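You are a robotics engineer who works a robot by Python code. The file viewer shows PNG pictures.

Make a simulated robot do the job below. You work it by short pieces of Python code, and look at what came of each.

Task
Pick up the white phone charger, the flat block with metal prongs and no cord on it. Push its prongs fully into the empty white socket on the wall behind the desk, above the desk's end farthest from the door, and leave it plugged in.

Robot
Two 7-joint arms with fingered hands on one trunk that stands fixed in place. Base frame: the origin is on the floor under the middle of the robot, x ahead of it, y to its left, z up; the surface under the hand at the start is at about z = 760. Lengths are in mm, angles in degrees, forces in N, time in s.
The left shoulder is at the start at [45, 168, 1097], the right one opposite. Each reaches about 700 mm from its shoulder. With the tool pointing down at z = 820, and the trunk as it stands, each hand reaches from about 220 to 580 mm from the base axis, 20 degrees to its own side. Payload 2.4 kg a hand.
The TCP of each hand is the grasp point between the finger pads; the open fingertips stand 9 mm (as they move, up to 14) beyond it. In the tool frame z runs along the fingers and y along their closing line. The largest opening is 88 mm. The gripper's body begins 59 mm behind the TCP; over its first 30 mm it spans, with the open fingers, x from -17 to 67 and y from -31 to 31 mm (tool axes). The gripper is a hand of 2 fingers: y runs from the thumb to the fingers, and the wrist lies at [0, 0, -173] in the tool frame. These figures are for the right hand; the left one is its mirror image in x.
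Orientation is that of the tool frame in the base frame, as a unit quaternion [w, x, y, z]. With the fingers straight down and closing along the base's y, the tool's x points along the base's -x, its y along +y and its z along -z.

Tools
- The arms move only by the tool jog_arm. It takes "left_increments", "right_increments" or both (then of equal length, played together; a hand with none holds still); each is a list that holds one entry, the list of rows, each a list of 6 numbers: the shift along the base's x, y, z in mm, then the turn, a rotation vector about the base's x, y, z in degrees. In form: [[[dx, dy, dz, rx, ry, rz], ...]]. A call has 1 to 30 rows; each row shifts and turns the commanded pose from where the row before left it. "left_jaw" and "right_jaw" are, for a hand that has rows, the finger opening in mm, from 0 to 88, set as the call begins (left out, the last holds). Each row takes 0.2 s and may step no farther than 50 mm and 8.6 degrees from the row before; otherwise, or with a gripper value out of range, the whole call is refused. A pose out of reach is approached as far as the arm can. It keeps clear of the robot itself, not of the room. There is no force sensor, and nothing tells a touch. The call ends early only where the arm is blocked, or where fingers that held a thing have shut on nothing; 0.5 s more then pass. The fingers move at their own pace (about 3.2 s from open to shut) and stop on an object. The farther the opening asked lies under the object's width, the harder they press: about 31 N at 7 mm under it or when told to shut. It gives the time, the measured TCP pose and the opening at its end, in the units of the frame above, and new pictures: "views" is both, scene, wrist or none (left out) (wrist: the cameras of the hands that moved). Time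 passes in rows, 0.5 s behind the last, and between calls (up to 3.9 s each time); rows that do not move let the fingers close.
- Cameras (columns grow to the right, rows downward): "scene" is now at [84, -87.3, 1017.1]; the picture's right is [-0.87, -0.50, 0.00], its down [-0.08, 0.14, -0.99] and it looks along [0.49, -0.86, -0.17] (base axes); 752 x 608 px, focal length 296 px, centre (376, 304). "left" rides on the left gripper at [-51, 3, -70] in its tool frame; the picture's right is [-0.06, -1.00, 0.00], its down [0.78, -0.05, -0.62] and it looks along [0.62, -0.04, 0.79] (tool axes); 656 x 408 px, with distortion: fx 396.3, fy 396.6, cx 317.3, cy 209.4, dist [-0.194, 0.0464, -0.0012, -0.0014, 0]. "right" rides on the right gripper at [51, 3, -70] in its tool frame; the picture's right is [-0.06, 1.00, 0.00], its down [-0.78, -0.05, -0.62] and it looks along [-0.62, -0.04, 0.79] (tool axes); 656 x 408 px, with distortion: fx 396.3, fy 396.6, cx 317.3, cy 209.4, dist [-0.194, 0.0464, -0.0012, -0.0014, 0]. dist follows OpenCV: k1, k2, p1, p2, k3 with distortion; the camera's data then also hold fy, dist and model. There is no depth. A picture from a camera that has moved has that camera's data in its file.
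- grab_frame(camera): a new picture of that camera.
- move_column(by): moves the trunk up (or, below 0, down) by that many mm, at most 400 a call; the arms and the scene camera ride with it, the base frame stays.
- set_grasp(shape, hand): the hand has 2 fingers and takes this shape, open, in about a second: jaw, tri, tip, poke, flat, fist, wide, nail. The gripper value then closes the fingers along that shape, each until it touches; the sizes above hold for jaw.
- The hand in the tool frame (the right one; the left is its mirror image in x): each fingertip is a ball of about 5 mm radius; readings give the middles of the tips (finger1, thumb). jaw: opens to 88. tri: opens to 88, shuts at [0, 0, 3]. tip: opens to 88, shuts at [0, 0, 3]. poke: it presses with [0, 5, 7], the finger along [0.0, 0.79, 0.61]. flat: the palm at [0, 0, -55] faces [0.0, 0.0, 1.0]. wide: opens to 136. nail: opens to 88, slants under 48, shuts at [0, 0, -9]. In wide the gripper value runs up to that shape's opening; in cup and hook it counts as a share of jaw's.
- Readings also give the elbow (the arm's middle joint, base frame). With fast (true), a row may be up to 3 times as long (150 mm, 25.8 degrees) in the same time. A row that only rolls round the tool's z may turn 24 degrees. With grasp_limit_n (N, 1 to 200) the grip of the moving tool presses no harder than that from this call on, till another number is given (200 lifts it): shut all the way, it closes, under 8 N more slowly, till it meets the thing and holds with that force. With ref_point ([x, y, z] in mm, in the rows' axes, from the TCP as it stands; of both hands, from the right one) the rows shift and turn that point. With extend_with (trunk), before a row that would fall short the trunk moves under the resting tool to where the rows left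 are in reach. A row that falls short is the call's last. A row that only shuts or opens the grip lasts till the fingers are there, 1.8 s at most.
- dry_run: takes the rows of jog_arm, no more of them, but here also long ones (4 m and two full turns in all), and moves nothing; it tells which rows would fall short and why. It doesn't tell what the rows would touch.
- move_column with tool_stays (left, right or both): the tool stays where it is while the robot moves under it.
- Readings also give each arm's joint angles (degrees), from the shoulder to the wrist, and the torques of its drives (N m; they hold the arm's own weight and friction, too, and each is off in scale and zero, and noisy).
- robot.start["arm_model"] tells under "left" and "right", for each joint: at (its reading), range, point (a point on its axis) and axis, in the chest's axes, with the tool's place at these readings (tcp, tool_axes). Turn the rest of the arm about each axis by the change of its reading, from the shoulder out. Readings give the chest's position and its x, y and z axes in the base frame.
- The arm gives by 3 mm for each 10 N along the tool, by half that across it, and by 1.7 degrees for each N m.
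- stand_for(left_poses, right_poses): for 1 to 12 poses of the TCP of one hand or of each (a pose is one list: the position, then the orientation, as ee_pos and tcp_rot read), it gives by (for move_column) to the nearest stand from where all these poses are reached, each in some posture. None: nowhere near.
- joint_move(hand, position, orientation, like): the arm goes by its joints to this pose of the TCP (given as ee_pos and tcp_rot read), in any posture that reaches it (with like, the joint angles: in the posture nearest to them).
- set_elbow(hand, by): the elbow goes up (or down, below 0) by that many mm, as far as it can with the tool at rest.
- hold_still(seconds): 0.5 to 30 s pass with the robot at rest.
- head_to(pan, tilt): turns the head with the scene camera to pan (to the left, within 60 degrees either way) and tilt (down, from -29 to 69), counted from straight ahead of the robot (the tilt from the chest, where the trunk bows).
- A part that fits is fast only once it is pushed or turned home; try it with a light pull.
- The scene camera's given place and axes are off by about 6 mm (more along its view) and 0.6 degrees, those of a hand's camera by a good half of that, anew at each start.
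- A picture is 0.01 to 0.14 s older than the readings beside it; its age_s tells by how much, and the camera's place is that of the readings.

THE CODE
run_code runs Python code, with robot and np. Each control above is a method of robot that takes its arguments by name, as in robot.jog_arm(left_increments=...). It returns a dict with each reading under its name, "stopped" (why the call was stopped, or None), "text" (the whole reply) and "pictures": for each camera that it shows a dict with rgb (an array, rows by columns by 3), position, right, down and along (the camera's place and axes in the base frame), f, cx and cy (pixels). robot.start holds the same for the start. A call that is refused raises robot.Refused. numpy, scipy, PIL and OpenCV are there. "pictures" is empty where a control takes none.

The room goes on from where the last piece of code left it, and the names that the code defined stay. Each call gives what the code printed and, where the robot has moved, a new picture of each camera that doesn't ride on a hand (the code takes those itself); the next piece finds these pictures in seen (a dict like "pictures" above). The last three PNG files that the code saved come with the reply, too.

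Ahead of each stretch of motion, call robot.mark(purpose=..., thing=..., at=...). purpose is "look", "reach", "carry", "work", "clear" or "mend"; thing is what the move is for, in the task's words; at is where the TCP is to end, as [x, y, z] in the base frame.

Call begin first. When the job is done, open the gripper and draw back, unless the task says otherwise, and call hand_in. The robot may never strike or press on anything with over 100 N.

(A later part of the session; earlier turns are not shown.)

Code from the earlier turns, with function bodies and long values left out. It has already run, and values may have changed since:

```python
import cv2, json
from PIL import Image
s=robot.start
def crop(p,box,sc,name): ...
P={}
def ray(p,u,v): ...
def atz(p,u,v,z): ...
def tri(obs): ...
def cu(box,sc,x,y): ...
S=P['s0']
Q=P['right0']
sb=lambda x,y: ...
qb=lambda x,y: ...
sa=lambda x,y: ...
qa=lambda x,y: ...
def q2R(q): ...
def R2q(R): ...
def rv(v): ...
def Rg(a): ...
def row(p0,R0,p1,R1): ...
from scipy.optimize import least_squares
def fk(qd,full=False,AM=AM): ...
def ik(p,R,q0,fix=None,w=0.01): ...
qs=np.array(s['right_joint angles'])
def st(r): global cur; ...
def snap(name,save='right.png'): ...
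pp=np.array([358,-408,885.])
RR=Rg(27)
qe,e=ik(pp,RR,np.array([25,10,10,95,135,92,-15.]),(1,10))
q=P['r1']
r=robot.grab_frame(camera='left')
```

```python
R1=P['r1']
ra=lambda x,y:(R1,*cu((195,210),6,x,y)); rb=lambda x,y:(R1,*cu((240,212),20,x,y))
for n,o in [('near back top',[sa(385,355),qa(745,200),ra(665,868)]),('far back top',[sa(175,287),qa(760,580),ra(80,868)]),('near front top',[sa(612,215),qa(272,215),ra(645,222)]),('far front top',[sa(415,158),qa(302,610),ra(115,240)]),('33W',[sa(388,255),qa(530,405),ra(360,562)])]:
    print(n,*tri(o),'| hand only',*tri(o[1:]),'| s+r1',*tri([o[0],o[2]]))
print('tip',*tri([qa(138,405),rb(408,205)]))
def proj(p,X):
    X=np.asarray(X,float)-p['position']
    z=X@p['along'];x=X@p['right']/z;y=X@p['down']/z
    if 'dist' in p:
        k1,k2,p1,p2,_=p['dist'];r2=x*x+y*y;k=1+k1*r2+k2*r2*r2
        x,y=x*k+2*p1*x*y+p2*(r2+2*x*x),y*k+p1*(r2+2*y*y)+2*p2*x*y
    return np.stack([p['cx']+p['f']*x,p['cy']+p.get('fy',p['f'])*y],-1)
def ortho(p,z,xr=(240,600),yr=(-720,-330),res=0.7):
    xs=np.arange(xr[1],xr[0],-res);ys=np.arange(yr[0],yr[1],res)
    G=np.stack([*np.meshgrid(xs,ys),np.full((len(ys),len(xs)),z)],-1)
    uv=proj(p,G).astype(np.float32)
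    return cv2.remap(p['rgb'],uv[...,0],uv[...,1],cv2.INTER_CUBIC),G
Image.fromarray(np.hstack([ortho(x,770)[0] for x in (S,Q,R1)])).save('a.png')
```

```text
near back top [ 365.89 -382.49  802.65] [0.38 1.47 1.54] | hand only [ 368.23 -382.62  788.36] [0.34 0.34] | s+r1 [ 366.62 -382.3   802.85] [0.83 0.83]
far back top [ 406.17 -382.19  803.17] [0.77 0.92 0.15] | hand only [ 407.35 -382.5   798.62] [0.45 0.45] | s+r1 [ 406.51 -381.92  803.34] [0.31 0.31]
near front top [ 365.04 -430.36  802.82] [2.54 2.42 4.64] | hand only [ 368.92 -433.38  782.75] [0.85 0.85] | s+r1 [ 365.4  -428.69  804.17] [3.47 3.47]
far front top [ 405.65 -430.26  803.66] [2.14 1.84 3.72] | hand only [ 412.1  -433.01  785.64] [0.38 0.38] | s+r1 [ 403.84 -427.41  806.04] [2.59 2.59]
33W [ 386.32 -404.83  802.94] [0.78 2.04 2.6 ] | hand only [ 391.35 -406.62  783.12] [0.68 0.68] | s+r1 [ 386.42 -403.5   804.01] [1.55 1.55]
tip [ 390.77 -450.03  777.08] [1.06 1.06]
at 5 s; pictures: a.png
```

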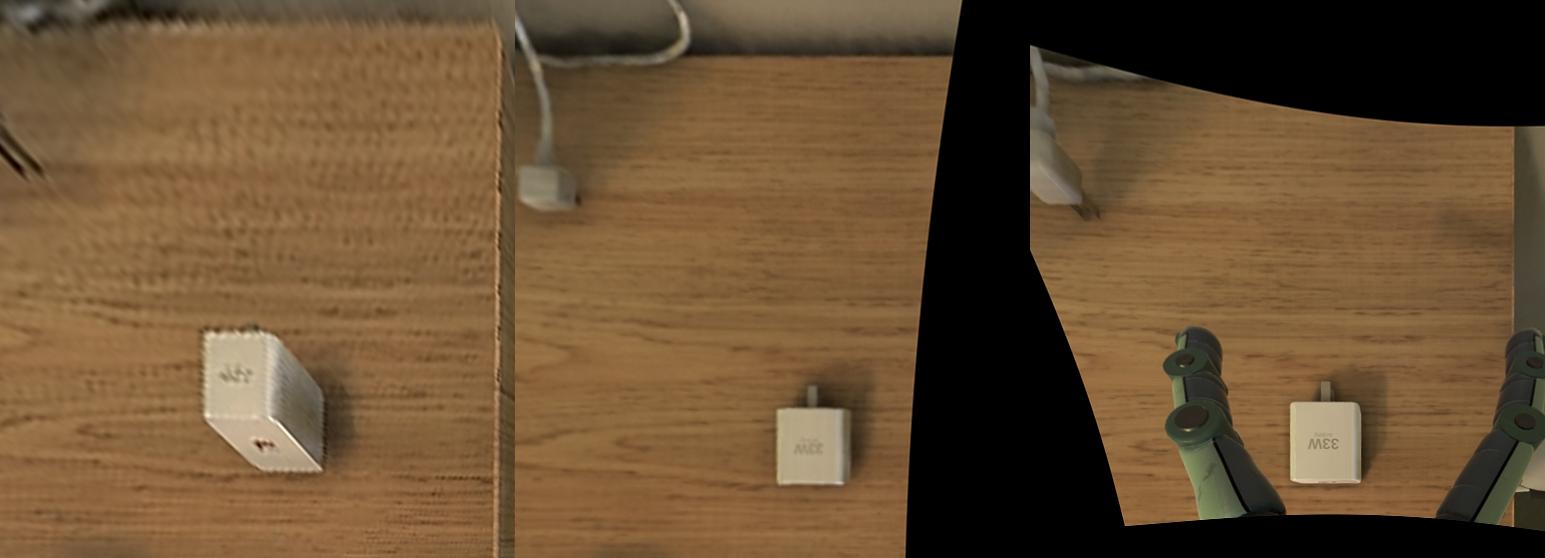

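```python
def hp(im):
    g=cv2.cvtColor(im,cv2.COLOR_RGB2GRAY).astype(np.float32); g=np.log(g+10)
    return cv2.GaussianBlur(g,(0,0),1.0)-cv2.GaussianBlur(g,(0,0),7)
def woodmask(im):
    f=cv2.GaussianBlur(im,(0,0),1).astype(float)+1
    m=(f[...,0]/f[...,2]>1.8)&(f[...,0]/f[...,1]>1.25)&(f[...,0]>60)
    return cv2.erode(m.astype(np.uint8),np.ones((15,15)))
def deskmatch(A,B,z=760,res=0.7,w=32,sr=16,step=32,thr=0.6,**k):
    a,G=ortho(A,z,res=res,**k);b,_=ortho(B,z,res=res,**k);ma,mb=woodmask(a),woodmask(b);a,b=hp(a),hp(b);out=[]
    for i in range(w+sr,a.shape[0]-w-sr,step):
        for j in range(w+sr,a.shape[1]-w-sr,step):
            if ma[i-w:i+w,j-w:j+w].min()==0 or mb[i-w:i+w,j-w:j+w].min()==0: continue
            c=cv2.matchTemplate(b[i-w-sr:i+w+sr+1,j-w-sr:j+w+sr+1],a[i-w:i+w+1,j-w:j+w+1],cv2.TM_CCOEFF_NORMED)
            y,x=np.unravel_index(c.argmax(),c.shape)
            if c.max()<thr or min(x,y)==0 or max(x,y)==2*sr: continue
            dx=x-sr+0.5*(c[y,x-1]-c[y,x+1])/(c[y,x-1]-2*c[y,x]+c[y,x+1]);dy=y-sr+0.5*(c[y-1,x]-c[y+1,x])/(c[y-1,x]-2*c[y,x]+c[y+1,x])
            Xa=G[i,j];Xb=Xa+[-dx*res,dy*res,0]
            out.append((proj(A,Xa),proj(B,Xb),Xa,Xb-Xa,c.max()))
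    return out
M01=deskmatch(Q,R1)
for m in M01[::4]: print(m[2],m[3],round(m[4],2))
def corr(p,e):
    Rc=np.column_stack([p['right'],p['down'],p['along']]);u,_,vt=np.linalg.svd(Rc);Rc=u@vt
    q=dict(p);q['position']=p['position']+Rc@e[:3];Rn=Rc@rv(e[3:6]);q['right'],q['down'],q['along']=Rn.T;return q
def f(x):
    e=x[:6];A=corr(Q,e);B=corr(R1,e)
    return np.r_[np.concatenate([(atz(A,*m[0],x[6])-atz(B,*m[1],x[6]))[:2]/[0.6,0.3] for m in M01]),e[:3]/2.5,e[3:]/0.3]
o=least_squares(f,np.r_[np.zeros(6),760],loss='soft_l1');print(len(M01),o.x,np.sqrt(np.diag(np.linalg.inv(o.jac.T@o.jac))),np.std(o.fun))
```

```text
[ 476.8 -619.2  760. ] [2.32 2.13 0.  ] 0.96
[ 387.2 -619.2  760. ] [2.89 2.39 0.  ] 0.95
[ 454.4 -596.8  760. ] [2.2  2.08 0.  ] 0.96
[ 364.8 -596.8  760. ] [2.99 2.25 0.  ] 0.96
[ 454.4 -574.4  760. ] [2.12 1.84 0.  ] 0.93
[ 364.8 -574.4  760. ] [2.92 1.98 0.  ] 0.95
[ 476.8 -552.   760. ] [2.08 1.67 0.  ] 0.93
[ 387.2 -552.   760. ] [2.58 1.75 0.  ] 0.91
[ 499.2 -529.6  760. ] [1.7 1.5 0. ] 0.94
[ 409.6 -529.6  760. ] [2.36 1.53 0.  ] 0.95
[ 432.  -507.2  760. ] [2.02 1.35 0.  ] 0.97
[ 544.  -484.8  760. ] [0.74 1.25 0.  ] 0.92
[ 364.8 -484.8  760. ] [2.25 0.98 0.  ] 0.93
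49 [ -0.97   0.73  -0.38  -0.12   0.22  -0.11 755.11] [1.45 0.7  2.35 0.13 0.09 0.11 2.02] 0.20374041678459914
at 5 s; pictures: none, as the robot has not moved
```

```python
E=o.x[:6].copy()
def C(t): return (corr(t[0],E),)+tuple(t[1:])
print('33W',*tri([C(qa(530,405)),C(ra(360,562))]));print('tip',*tri([C(qa(138,405)),C(rb(408,205))]))
ims=[ortho(corr(x,E),782,xr=(350,430),yr=(-460,-370),res=0.125)[0] for x in (Q,R1)]
Image.fromarray(np.hstack(ims)).save('a.png')
cp=np.array([358,-408,885.]);cR=Rg(27)
r=robot.dry_run(right_increments=[[row(cp,cR,[391,-406,820],Rg(25)),row([391,-406,820],Rg(25),[391,-406,770],Rg(25))]]);print(r['text'])
```

```text
33W [ 392.54 -405.89  782.19] [0.13 0.13]
tip [ 392.1  -449.55  775.83] [0.18 0.18]
every row is in reach
right fingertips at the last pose, as now bent (base frame): [[342.0, -410.0, 768.0], [441.0, -409.0, 769.0]]
at 5 s; pictures: scene, a.png
```

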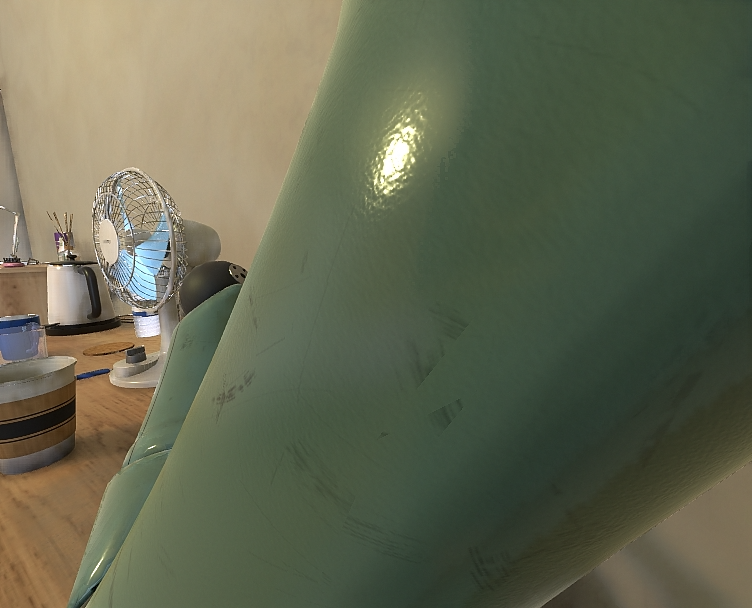

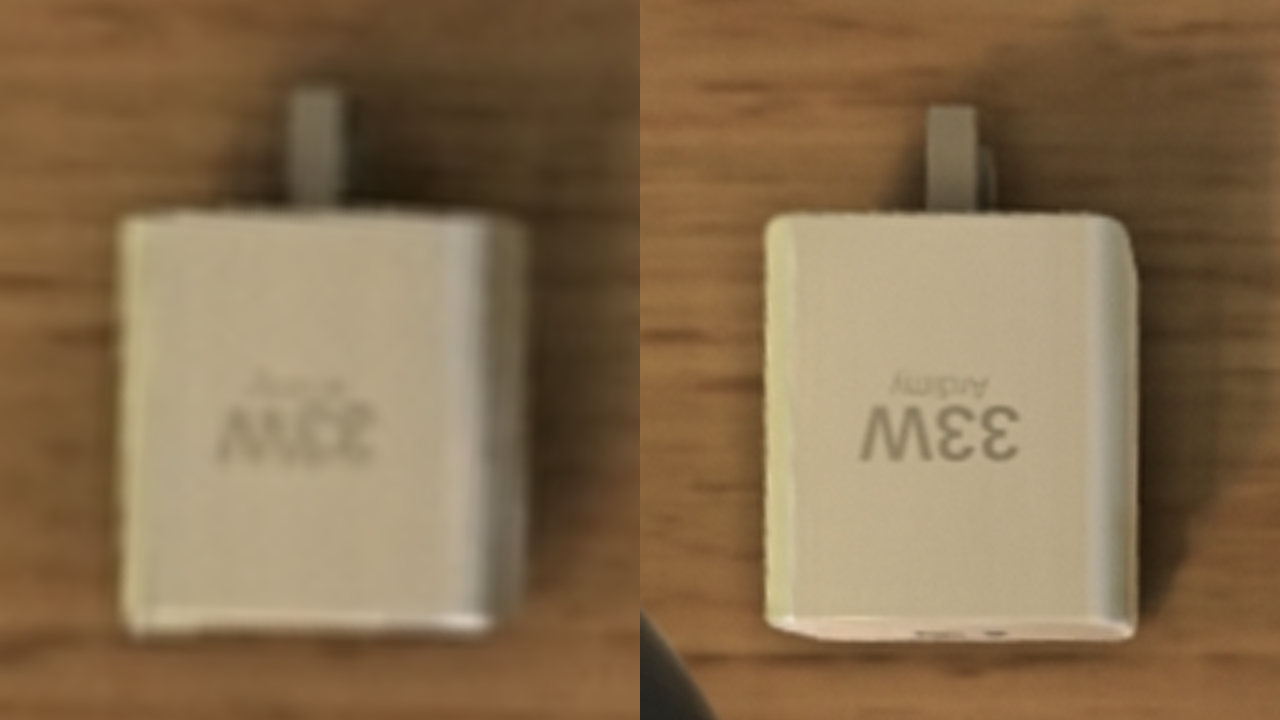

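```python
def rows_to(W,step=35,rstep=7):
    global cp,cR
    rows=[];p_,R_=cp,cR
    for p1,R1_ in W:
        d=np.array(row(p_,R_,p1,R1_));n=int(max(1,np.ceil(max(np.linalg.norm(d[:3])/step,np.linalg.norm(d[3:])/rstep))))
        rows+=[list(map(float,d/n))]*n;p_,R_=np.array(p1,float),R1_
    return rows
def go(W,step=35,rstep=7,extra=0,**k):
    global cp,cR
    rows=rows_to(W,step,rstep)+[[0.]*6]*extra
    r=robot.jog_arm(right_increments=[rows],**k);cp,cR=np.array(W[-1][0],float),W[-1][1]
    st(r);print(' err',np.array(row(cp,cR,r['right_ee_pos'],q2R(r['right_tcp_rot']))));return r
robot.mark(purpose='reach',thing='white phone charger',at=[392,-412,770])
r=go([([392,-411,812],Rg(22))],step=22,right_jaw=68);snap('r2');
```

```text
t 6.3 stop None pos [391.5, -409.8, 812.7] rot [-0.395, -0.585, 0.588, -0.396] open 44.7 
 q [26.5, -8.3, 27.7, 86.8, 101.9, 69.9, -21.8] tau [6.03, -0.74, -0.22, 3.61, -0.13, -0.1, -0.08] elbow [163.3, -141.6, 856.4] tips [[0.3, 18.6, 3.1], [0.6, -26.9, 4.1]]
 err [-0.5   1.2   0.7   0.01 -0.2  -0.16]
r2 [ 387.9 -364.5  886.7] [ 0.04 -0.5  -0.87]
at 6 s; pictures: scene, right.png
```

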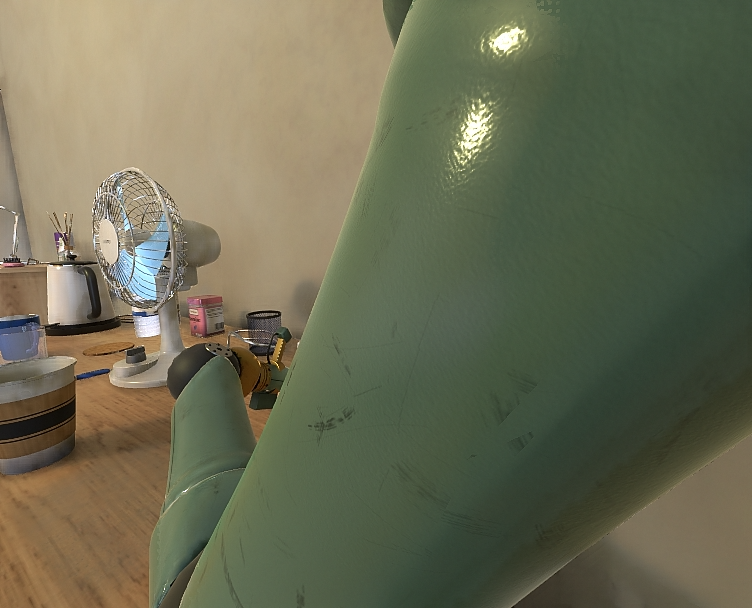

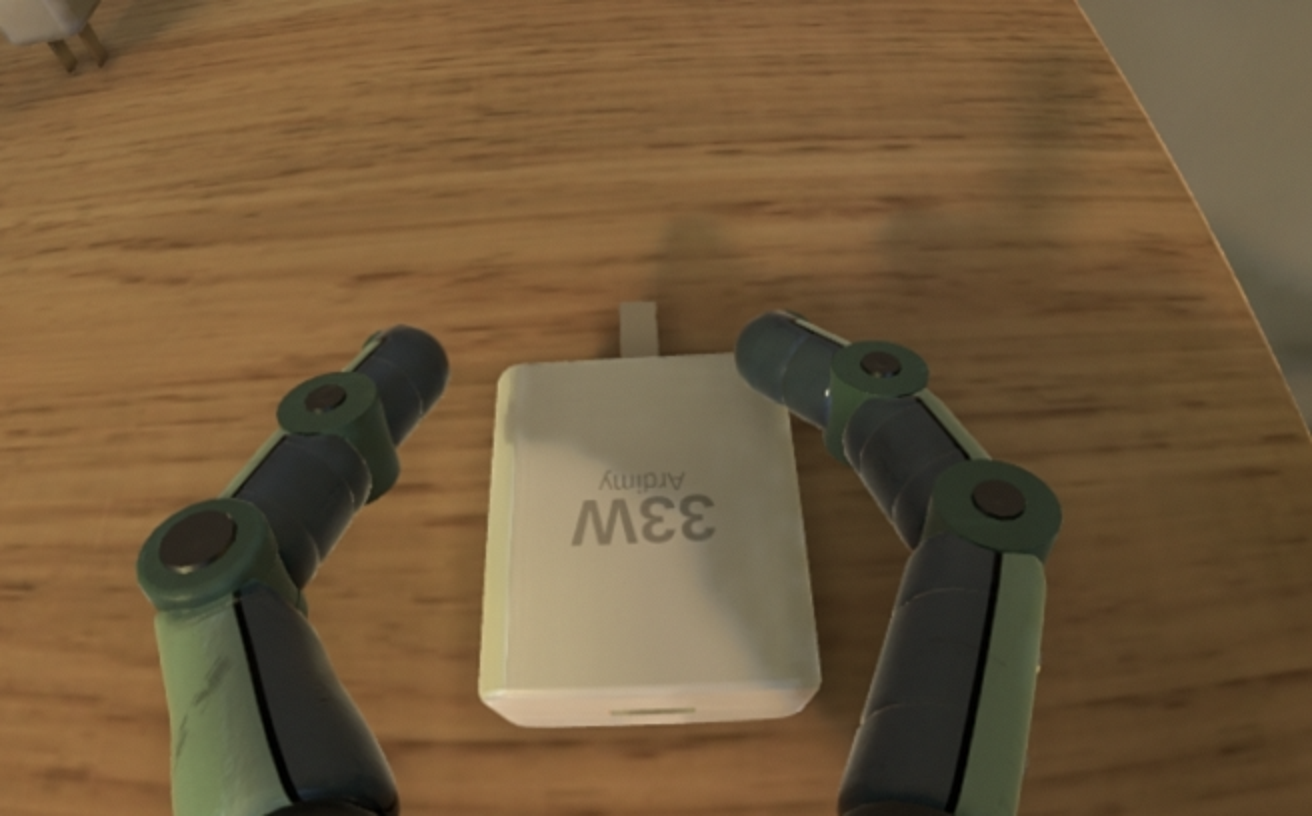

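```python
r=robot.grab_frame(camera='right');print(r['text'],r['taken']);snap('r2b');
```

```text
taken 
r2b [ 387.7 -364.6  886.8] [ 0.04 -0.5  -0.87]
at 7 s; pictures: right.png
```

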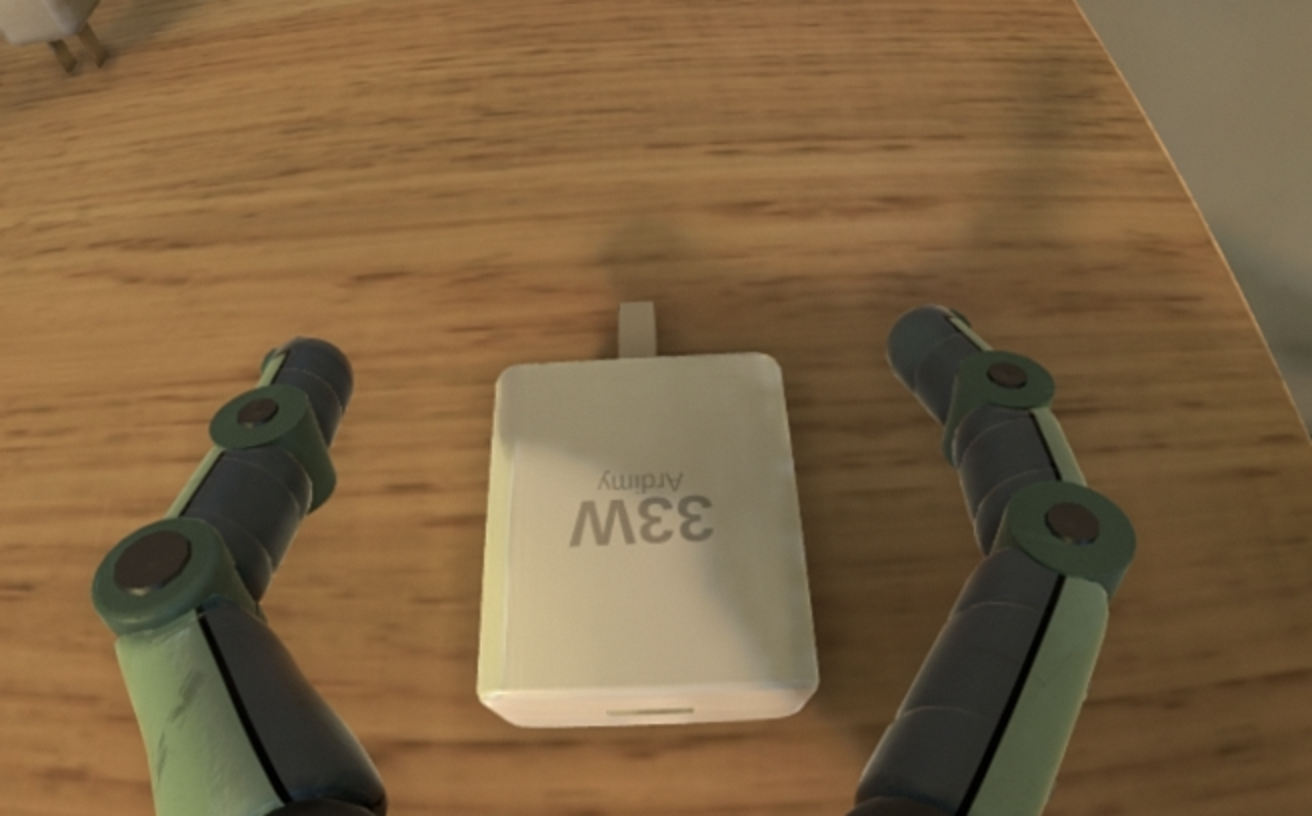

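```python
R2=P['r2b']
M12=deskmatch(R1,R2,z=755,res=0.4,xr=(250,560),yr=(-600,-340),w=32,sr=12,step=40)
M02=deskmatch(Q,R2,z=755,w=24,sr=12,step=24)
M01=deskmatch(Q,R1,z=755,w=24,sr=12,step=32)
print(len(M12),len(M02),len(M01))
def f(x):
    e=x[:6];V=[corr(corr(v,e),x[7+6*i:13+6*i]) for i,v in enumerate((Q,R1,R2))]
    res=[]
    for M,i,j,sg in ((M01,0,1,[.4,.2]),(M02,0,2,[.4,.2]),(M12,1,2,[.2,.1])):
        res+=[(atz(V[i],*m[0],x[6])-atz(V[j],*m[1],x[6]))[:2]/sg for m in M]
    return np.r_[np.concatenate(res),e[:3]/2.5,e[3:]/0.3,x[7:]/np.tile([.15]*3+[.05]*3,3)]
o=least_squares(f,np.r_[np.zeros(6),756,np.zeros(18)],loss='soft_l1');print(o.x[:7],np.sqrt(np.diag(np.linalg.inv(o.jac.T@o.jac)))[:7],np.std(o.fun));print(o.x[7:].reshape(3,6))
E=o.x[:6].copy();V=[corr(corr(v,E),o.x[7+6*i:13+6*i]) for i,v in enumerate((Q,R1,R2))];ZD=o.x[6]
for z in np.arange(780,787,0.5):
    a,b=[hp(ortho(v,z,xr=(378,407),yr=(-418,-398),res=0.15)[0]) for v in V[1:]]
    print(z,round(np.corrcoef(a.ravel(),b.ravel())[0,1],3),end='; ')
crop(R2,(295,140,345,185),20,'b.png');crop(R2,(225,140,425,375),4,'a.png')
```

```text
91 61 59
[  1.08   0.86  -2.66  -0.07   0.17  -0.15 758.81] [1.37 0.58 2.91 0.07 0.07 0.12 2.29] 0.793212403129743
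[[-0.01 -0.    0.03 -0.01 -0.   -0.03]
 [-0.14 -0.1  -0.66  0.03 -0.    0.01]
 [ 0.18  0.12  0.17 -0.02  0.01  0.02]]
780.0 -0.2; 780.5 -0.185; 781.0 -0.151; 781.5 -0.097; 782.0 -0.02; 782.5 0.079; 783.0 0.199; 783.5 0.335; 784.0 0.48; 784.5 0.625; 785.0 0.758; 785.5 0.865; 786.0 0.933; 786.5 0.953;
at 7 s; pictures: b.png, a.png
```

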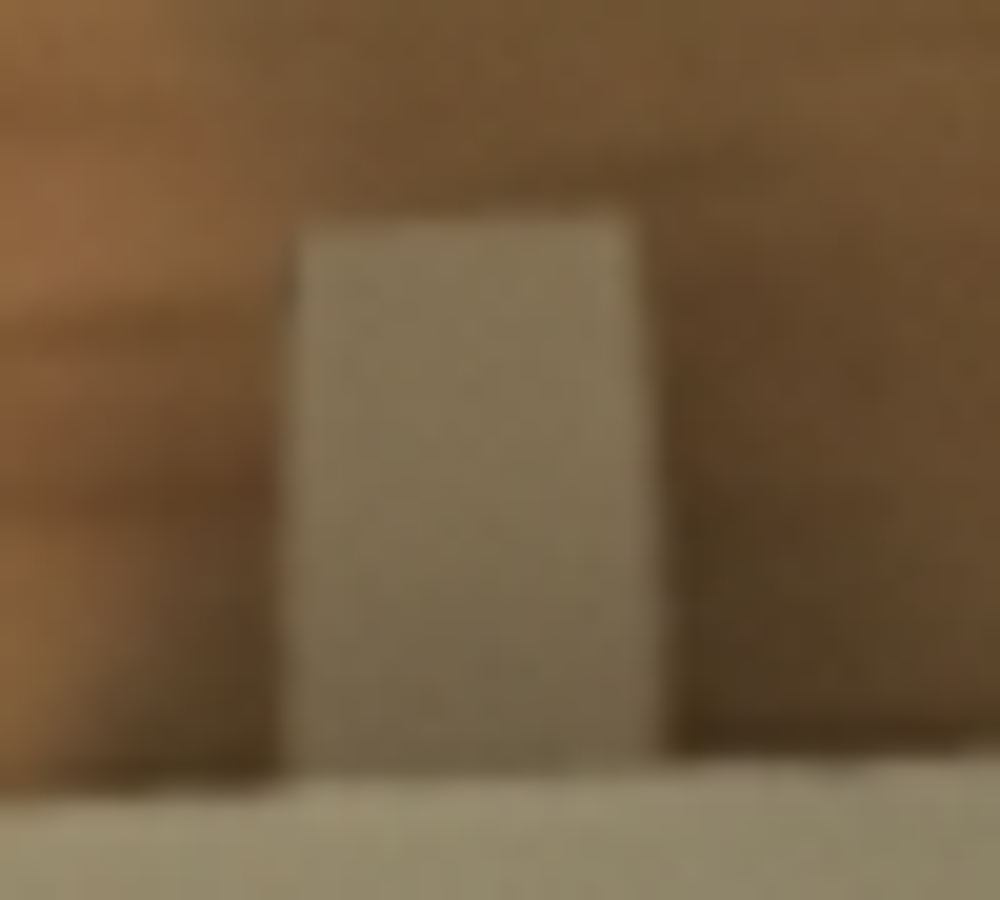

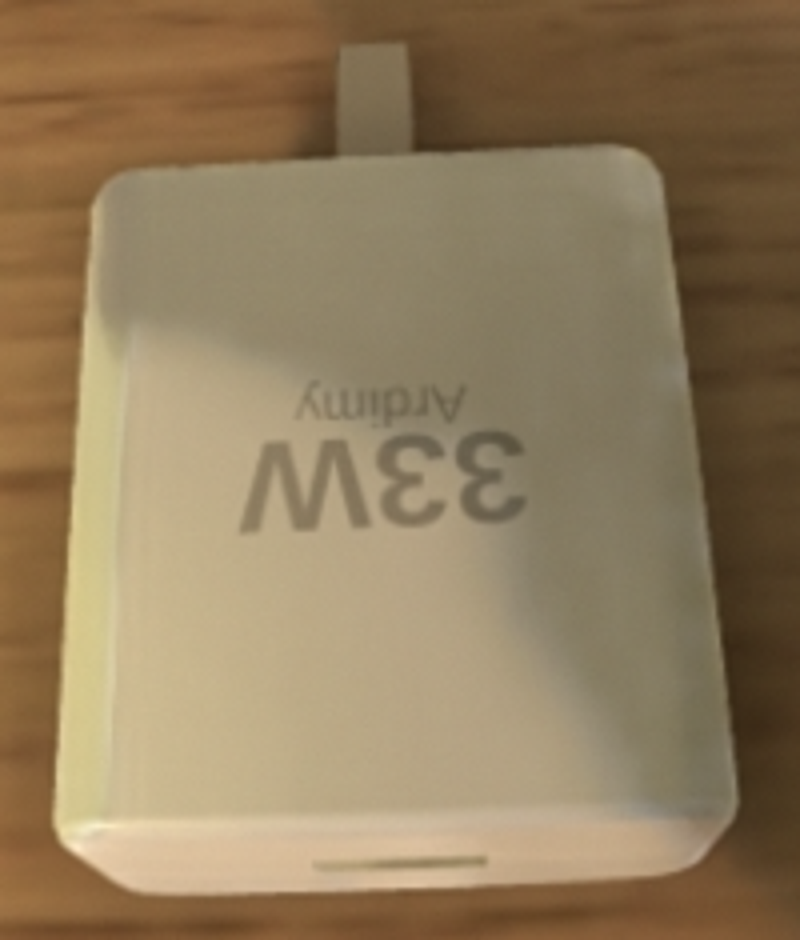

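```python
def toolpose(p): return np.array(p['tcp']),q2R(p['rot'])
t,Rt=toolpose(R1)
print('cam in tool',Rt.T@(R1['position']-t),Rt.T@np.column_stack([R1['right'],R1['down'],R1['along']]))
def sphere_outline(p,c,r):
    d=c-p['position'];d/=np.linalg.norm(d);a=np.cross(d,[0,0,1.]);a/=np.linalg.norm(a);b=np.cross(d,a);th=np.linspace(0,2*np.pi,60)
    return proj(p,c+r*(np.outer(np.cos(th),a)+np.outer(np.sin(th),b)))
def overlay(p,box,sc,curves):
    im=np.array(Image.fromarray(p['rgb']).crop(box).resize(((box[2]-box[0])*sc,(box[3]-box[1])*sc),Image.BICUBIC))
    for uv,col in curves:
        pts=((np.array(uv)+0.5-box[:2])*sc-0.5)
        cv2.polylines(im,[np.round(pts*16).astype(np.int32)],False,col,1,cv2.LINE_AA,4)
    return im
cs=[]
for tip in ([0,49,3],[0,-49.7,3]):
    cs+=[(sphere_outline(R1,t+Rt@tip,5.3),(255,0,0)),(sphere_outline(corr(R1,E),t+Rt@tip,5.3),(0,255,255))]
Image.fromarray(np.hstack([overlay(R1,(80,155,160,235),9,cs),overlay(R1,(465,135,545,215),9,cs)])).save('a.png')
```

```text
cam in tool [ 51.44   4.34 -69.5 ] [[-0.06 -0.78 -0.62]
 [ 1.   -0.05 -0.04]
 [-0.   -0.62  0.78]]
at 7 s; pictures: a.png
```

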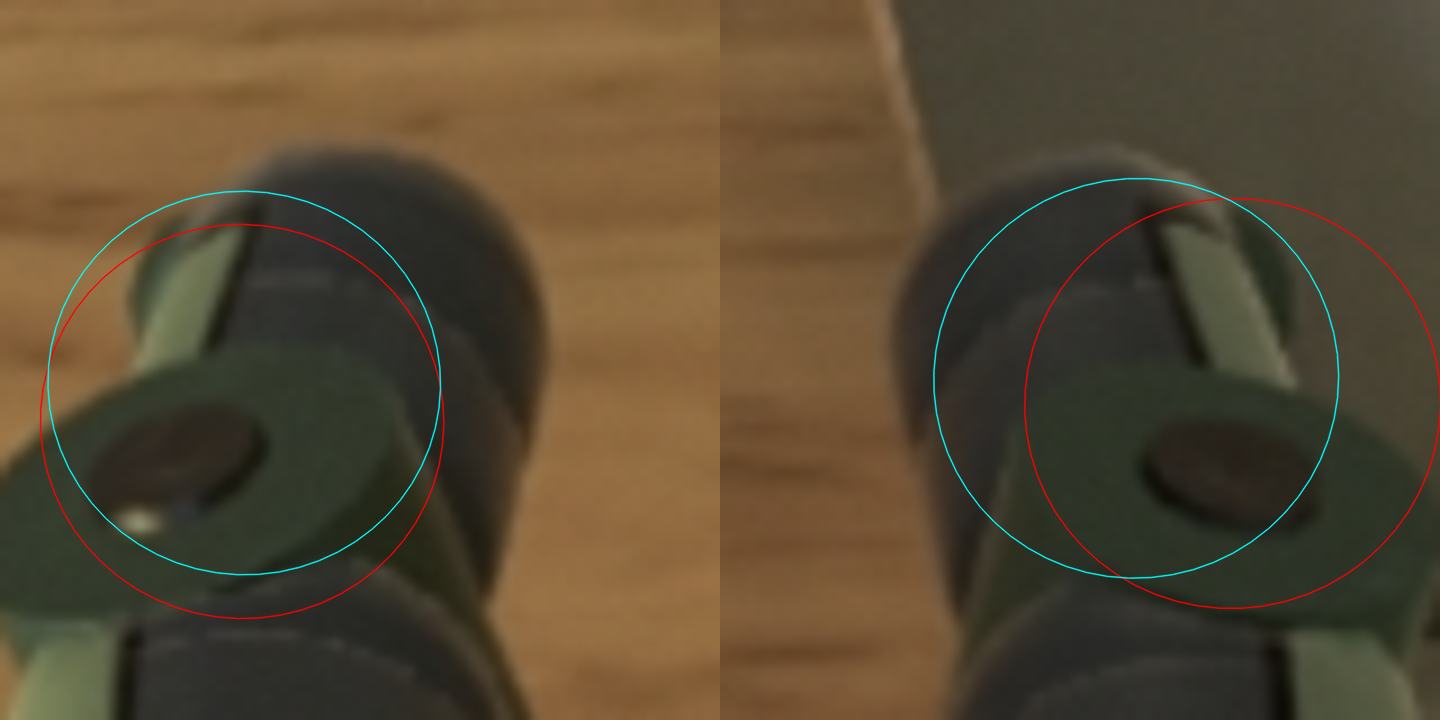

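```python
from scipy.ndimage import map_coordinates
def samp(img,uv): return np.stack([map_coordinates(img[...,c].astype(float),[uv[...,1],uv[...,0]],order=3) for c in range(3)],-1)
def radial_edges(p,c,angs,r0=14,r1=32):
    out=[];rs=np.arange(r0,r1,0.1)
    for a in np.radians(angs):
        uv=np.array(c)+np.outer(rs,[np.cos(a),-np.sin(a)]);v=samp(p['rgb'],uv);g=np.gradient(v[:,0]-0.7*v[:,2]);out.append(uv[g.argmax()])
    return np.array(out)
TE=[(R1,radial_edges(R1,(118,193),np.arange(0,95,10)),[0,-49.6,3]),(R1,radial_edges(R1,(507,174),np.arange(90,185,10)),[0,49,3]),
    (R2,radial_edges(R2,(154,190),np.arange(-10,85,10)),[0,-39.6,3]),(R2,radial_edges(R2,(467,175),np.arange(90,195,10)),[0,39,3])]
for p_,uv,tp in TE:
    Rc=np.column_stack([p_['right'],p_['down'],p_['along']]);D=np.array([Rc.T@ray(p_,*x)[1] for x in uv])
    n=np.linalg.lstsq(D,np.ones(len(D)),rcond=None)[0];ang=np.arccos(1/np.linalg.norm(n));print(n/n[2]*100,np.degrees(ang),5.3/np.sin(ang))
TC=np.array([51.2,3.1,-69.6]);RC=Rt.T@np.column_stack([R1['right'],R1['down'],R1['along']])
CAMT=dict(R1);CAMT['position']=TC;CAMT['right'],CAMT['down'],CAMT['along']=RC.T
def tipres(e,d):
    c=corr(CAMT,e);out=[]
    for k,(p_,uv,tp) in enumerate(TE):
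        X=np.array(tp)+d[3*k:3*k+3]
        for x in uv:
            o_,dd=ray(c,*x);out.append((np.linalg.norm(np.cross(X-o_,dd))-5.3)/0.15)
    return np.r_[out,d/0.5]
def f2(x): return np.r_[f(x[:25]),tipres(x[:6],x[25:])]
def f(x):
    e=x[:6];V=[corr(corr(v,e),x[7+6*i:13+6*i]) for i,v in enumerate((Q,R1,R2))]
    res=[]
    for M,i,j,sg in ((M01,0,1,[.4,.2]),(M02,0,2,[.4,.2]),(M12,1,2,[.2,.1])):
        res+=[(atz(V[i],*m[0],x[6])-atz(V[j],*m[1],x[6]))[:2]/sg for m in M]
    return np.r_[np.concatenate(res),e[:3]/[2.5,2.5,6],e[3:]/0.3,x[7:]/np.tile([.4]*3+[.05]*3,3)]
o=least_squares(f2,np.r_[o.x[:25],np.zeros(12)],loss='soft_l1');print(o.x[:7],np.sqrt(np.diag(np.linalg.inv(o.jac.T@o.jac)))[:7],np.std(o.fun));print(o.x[7:25].reshape(3,6),o.x[25:])
E=o.x[:6].copy();V=[corr(corr(v,E),o.x[7+6*i:13+6*i]) for i,v in enumerate((Q,R1,R2))];ZD=o.x[6]
zs=np.arange(784,796,0.2);cc=[np.corrcoef(*[hp(ortho(v,z,xr=(378,407),yr=(-416,-396),res=0.15)[0]).ravel() for v in V[1:]])[0,1] for z in zs];ZT=zs[np.argmax(cc)];print('top',ZT,max(cc))
print('tip',*tri([(V[1],*cu((240,212),20,408,205)),(V[2],*cu((295,140),20,468,218))]))
print('tip corners',*tri([(V[1],*cu((240,212),20,290,207)),(V[2],*cu((295,140),20,300,226))]),*tri([(V[1],*cu((240,212),20,525,203)),(V[2],*cu((295,140),20,637,211))]))
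Image.fromarray(np.hstack([ortho(x,ZT,xr=(350,430),yr=(-460,-370),res=0.125)[0] for x in V[1:]])).save('a.png')
```

```text
[-52.56  -4.61 100.  ] 2.7974950195520103 108.59297927522564
[ 47.07 -12.11 100.  ] 1.638980026963915 185.30369167404703
[-42.42  -5.02 100.  ] 2.9623522881099653 102.55463803744846
[ 37.93  -9.47 100.  ] 2.6638473389727 114.03696278288099
[  1.46   1.68  -7.52  -0.16   0.29  -0.04 761.4 ] [0.35 0.29 0.72 0.06 0.06 0.1  0.95] 1.012167745088216
[[ 0.24  0.03  0.08 -0.01  0.02  0.02]
 [-0.11 -0.28 -0.49 -0.    0.   -0.02]
 [ 0.21  0.06  0.72  0.01 -0.   -0.  ]] [ 0.24  0.27  0.3  -0.21  0.15 -0.25  0.14  0.36  0.22 -0.09 -0.33  0.11]
top 789.4000000000012 0.9633701858100565
tip [ 389.5  -445.68  781.97] [0. 0.]
tip corners [ 392.51 -445.68  782.08] [0.09 0.09] [ 386.49 -445.66  781.87] [0.06 0.06]
at 7 s; pictures: a.png
```

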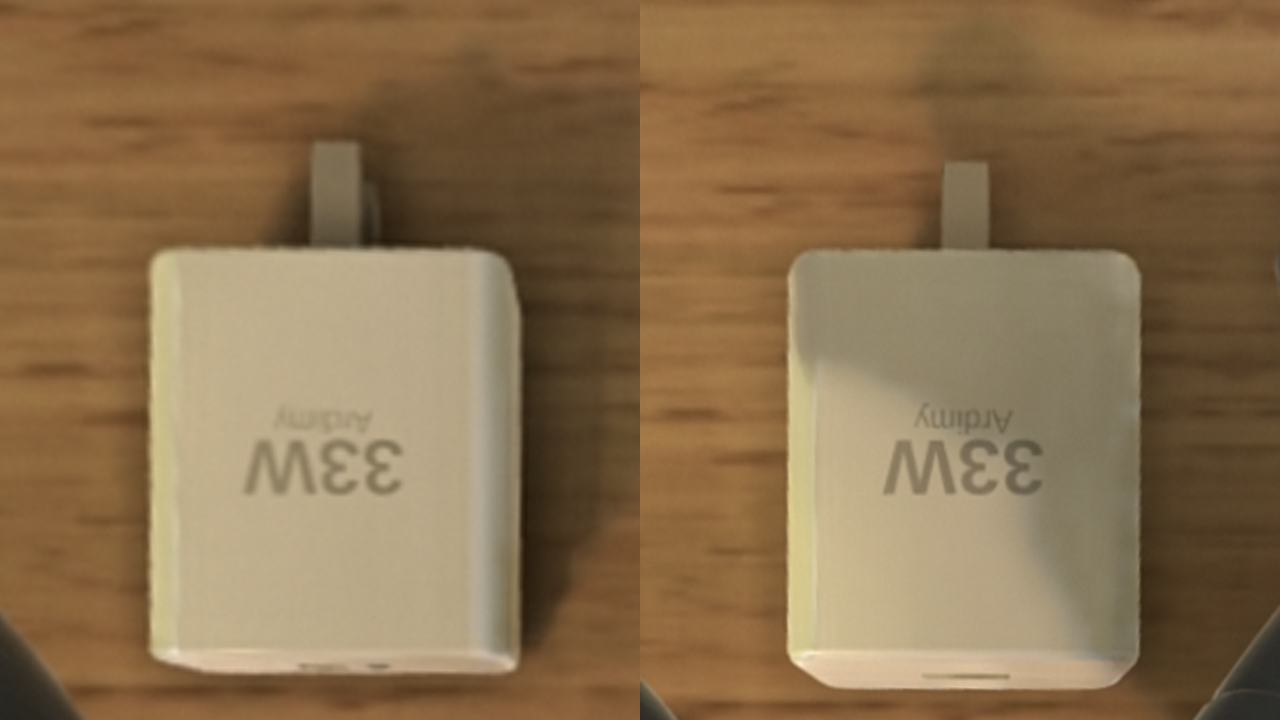

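```python
robot.mark(purpose='reach',thing='white phone charger',at=[389.4,-404,776.3])
r=go([([389.4,-404,776.3],Rg(22))],step=13);snap('r3','a.png')
r=robot.jog_arm(right_increments=[[[0.]*6]*3],right_jaw=35);st(r);snap('r4');
```

```text
t 7.7 stop None pos [387.8, -403.5, 775.5] rot [-0.393, -0.586, 0.587, -0.397] open 66.5 
 q [24.7, -8.2, 27.5, 80.6, 99.9, 68.3, -13.7] tau [6.74, -0.04, -0.36, 3.17, -0.27, -0.09, -0.02] elbow [154.7, -140.8, 851.4] tips [[0.5, 38.7, 4.3], [0.1, -39.5, 3.7]]
 err [-1.6   0.5  -0.8   0.08 -0.31  0.11]
r3 [ 384.7 -357.5  848.5] [ 0.04 -0.5  -0.87]
t 9.4 stop None pos [387.9, -403.7, 775.7] rot [-0.394, -0.586, 0.587, -0.396] open 38.9 
 q [24.8, -8.2, 27.5, 80.6, 100.0, 68.3, -13.8] tau [6.44, -0.32, -0.42, 3.55, -0.25, -0.11, -0.05] elbow [154.7, -140.8, 851.4] tips [[0.1, 21.8, 2.8], [-0.3, -28.7, 3.4]]
r4 [ 384.9 -357.7  848.7] [ 0.04 -0.5  -0.87]
at 9 s; pictures: scene, a.png, right.png
```

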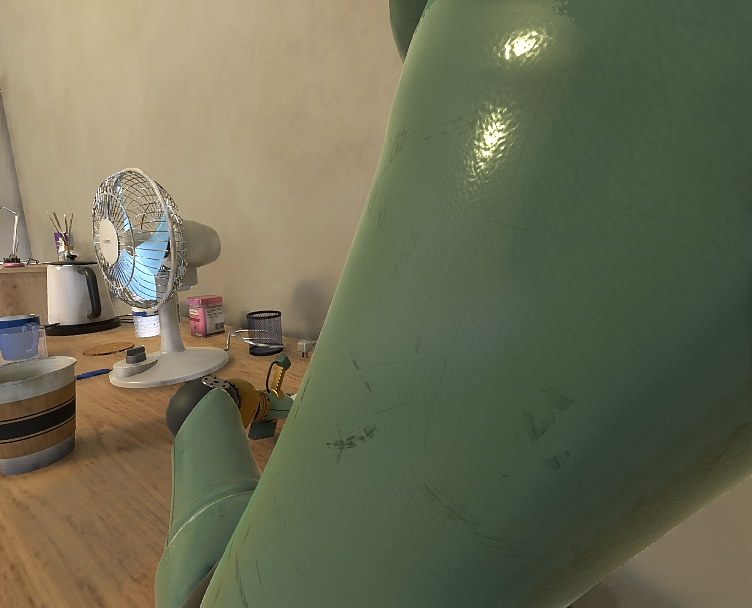

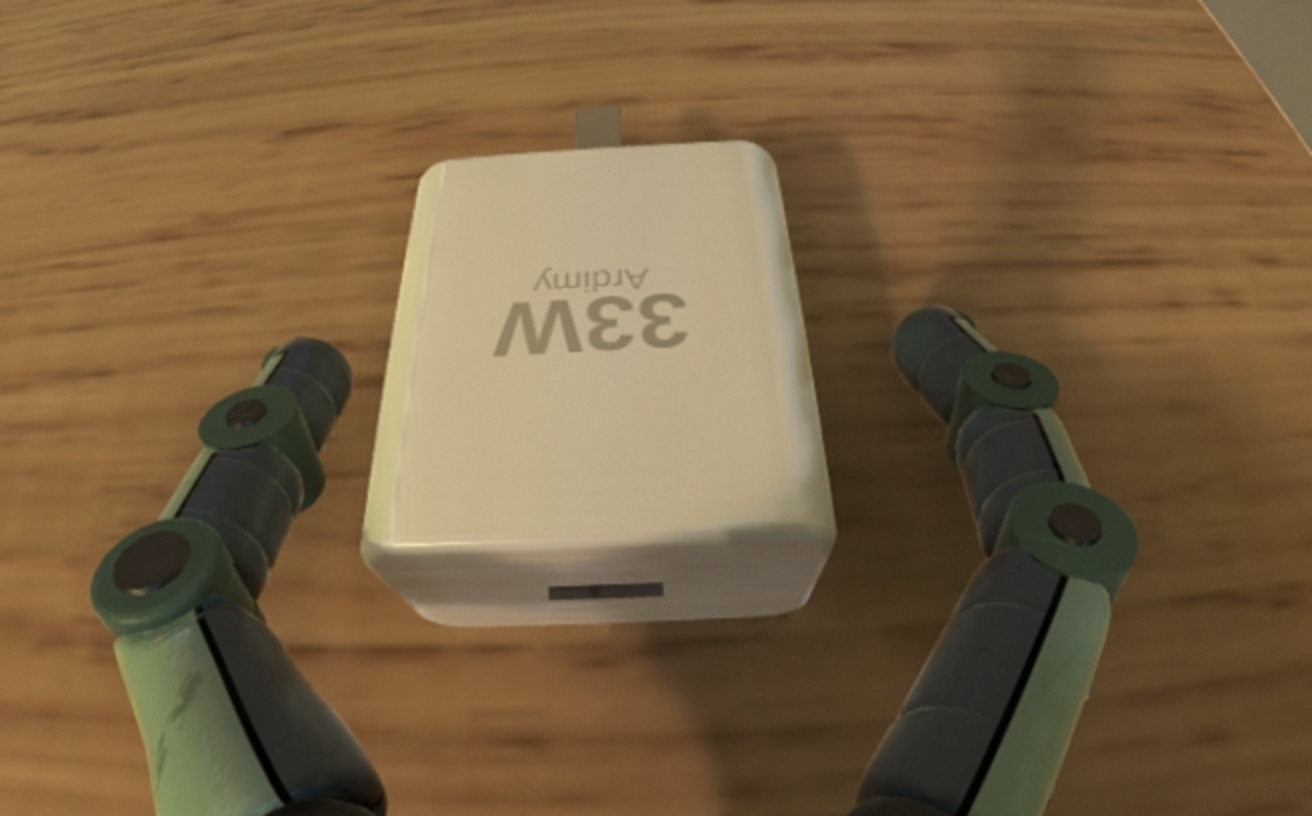

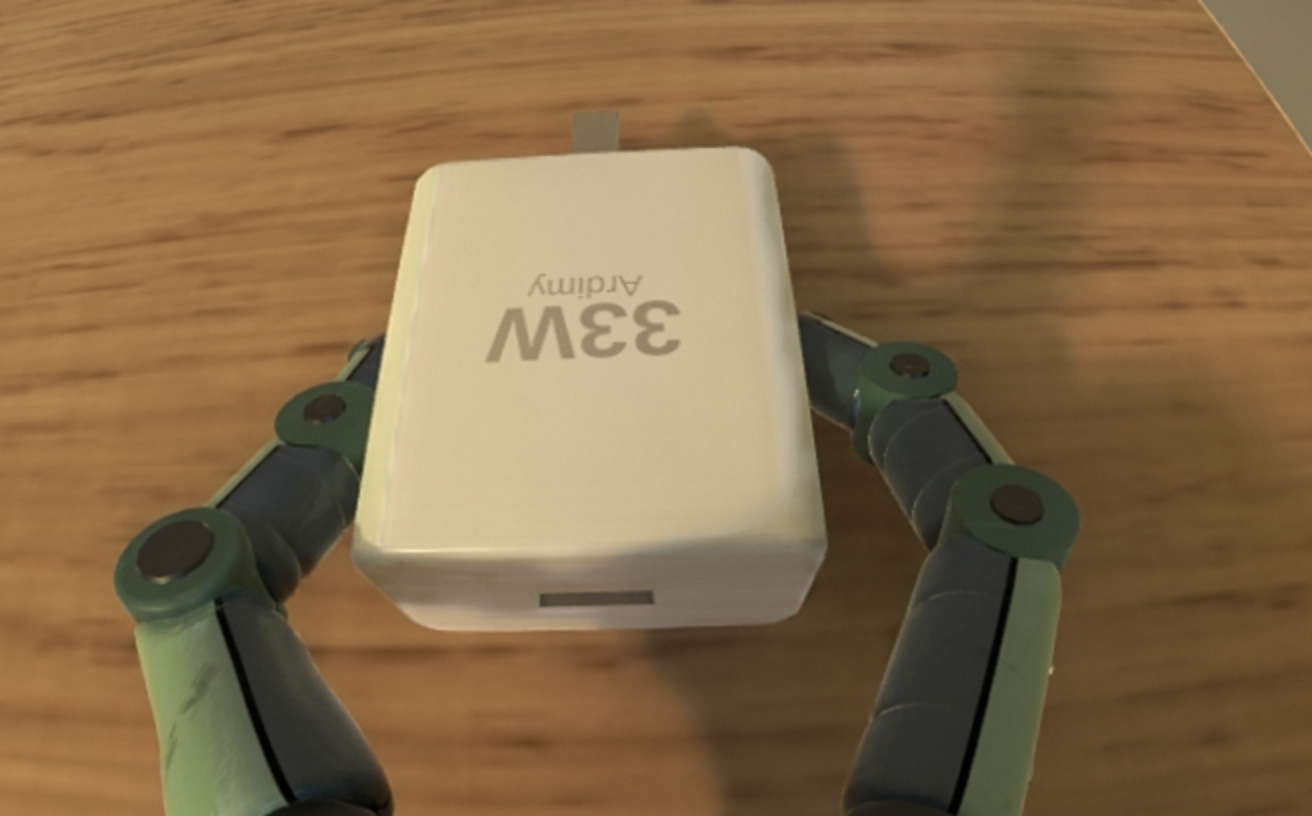

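```python
snap('r4b')
R3=P['r3']
M23=deskmatch(R2,R3,z=755,res=0.3,xr=(270,520),yr=(-540,-340),w=32,sr=14,step=40)
M13=deskmatch(R1,R3,z=755,res=0.4,xr=(250,560),yr=(-560,-340),w=32,sr=14,step=40)
print(len(M23),len(M13))
VV=(Q,R1,R2,R3)
def f(x):
    e=x[:6];V=[corr(corr(v,e),x[7+6*i:13+6*i]) for i,v in enumerate(VV)]
    res=[]
    for M,i,j,sg in ((M01,0,1,[.4,.2]),(M02,0,2,[.4,.2]),(M12,1,2,[.2,.1]),(M23,2,3,[.2,.1]),(M13,1,3,[.2,.1])):
        res+=[(atz(V[i],*m[0],x[6])-atz(V[j],*m[1],x[6]))[:2]/sg for m in M]
    return np.r_[np.concatenate(res),e[:3]/[2.5,2.5,6],e[3:]/0.3,x[7:31]/np.tile([.4]*3+[.05]*3,4),tipres(x[:6],x[31:])]
o=least_squares(f,np.r_[E,ZD,np.zeros(24+12)],loss='soft_l1');print(o.x[:7],np.sqrt(np.diag(np.linalg.inv(o.jac.T@o.jac)))[:7],np.std(o.fun));print(o.x[7:31].reshape(4,6))
E=o.x[:6].copy();V=[corr(corr(v,E),o.x[7+6*i:13+6*i]) for i,v in enumerate(VV)];ZD=o.x[6]
for i,j in((1,2),(2,3),(1,3)):
    zs=np.arange(786,793,0.1);cc=[np.corrcoef(*[hp(ortho(v,z,xr=(378,402),yr=(-412,-396),res=0.15)[0]).ravel() for v in (V[i],V[j])])[0,1] for z in zs];ZT=zs[np.argmax(cc)];print('top',ZT,max(cc))
crop(R3,(275,40,325,85),20,'b.png')
# socket from Q with an 86 mm plate
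def aty(p,u,v,y):
    o,d=ray(p,u,v); return o+d*(y-o[1])/d[1]
for y in(-650,-655,-660,-665):
    pts=[aty(V[0],*qb(*k)[1:],y) for k in((268,72),(540,840),(878,587),(524,345),(563,448))]
    print(y,np.array(pts)[:,[0,2]].ravel())
Image.fromarray(np.hstack([ortho(x,ZD)[0] for x in (V[0],V[1])])).save('a.png')
```

```text
r4b [ 384.9 -357.7  848.7] [ 0.04 -0.5  -0.87]
53 27
[  1.46   1.7   -7.5   -0.16   0.28  -0.07 760.61] [0.35 0.28 0.71 0.05 0.06 0.09 0.71] 0.9461371150763189
[[ 0.26  0.05  0.02 -0.01  0.01  0.04]
 [-0.28 -0.11 -0.13 -0.01  0.01  0.01]
 [ 0.08  0.32  1.19  0.   -0.01  0.01]
 [ 0.24 -0.55 -0.16  0.03 -0.   -0.08]]
top 788.8000000000006 0.9673492152483485
top 788.7000000000006 0.9889516709701831
top 788.7000000000006 0.9606725359567151
-650 [265.34 982.46 343.85 984.8  344.29 904.31 299.07 957.52 310.44 956.98]
-655 [265.93 975.68 346.05 978.07 346.49 895.94 300.35 950.24 311.95 949.69]
-660 [266.53 968.91 348.24 971.35 348.69 887.57 301.63 942.95 313.47 942.39]
-665 [267.12 962.13 350.44 964.62 350.9  879.21 302.91 935.67 314.98 935.1 ]
at 9 s; pictures: right.png, b.png, a.png
```

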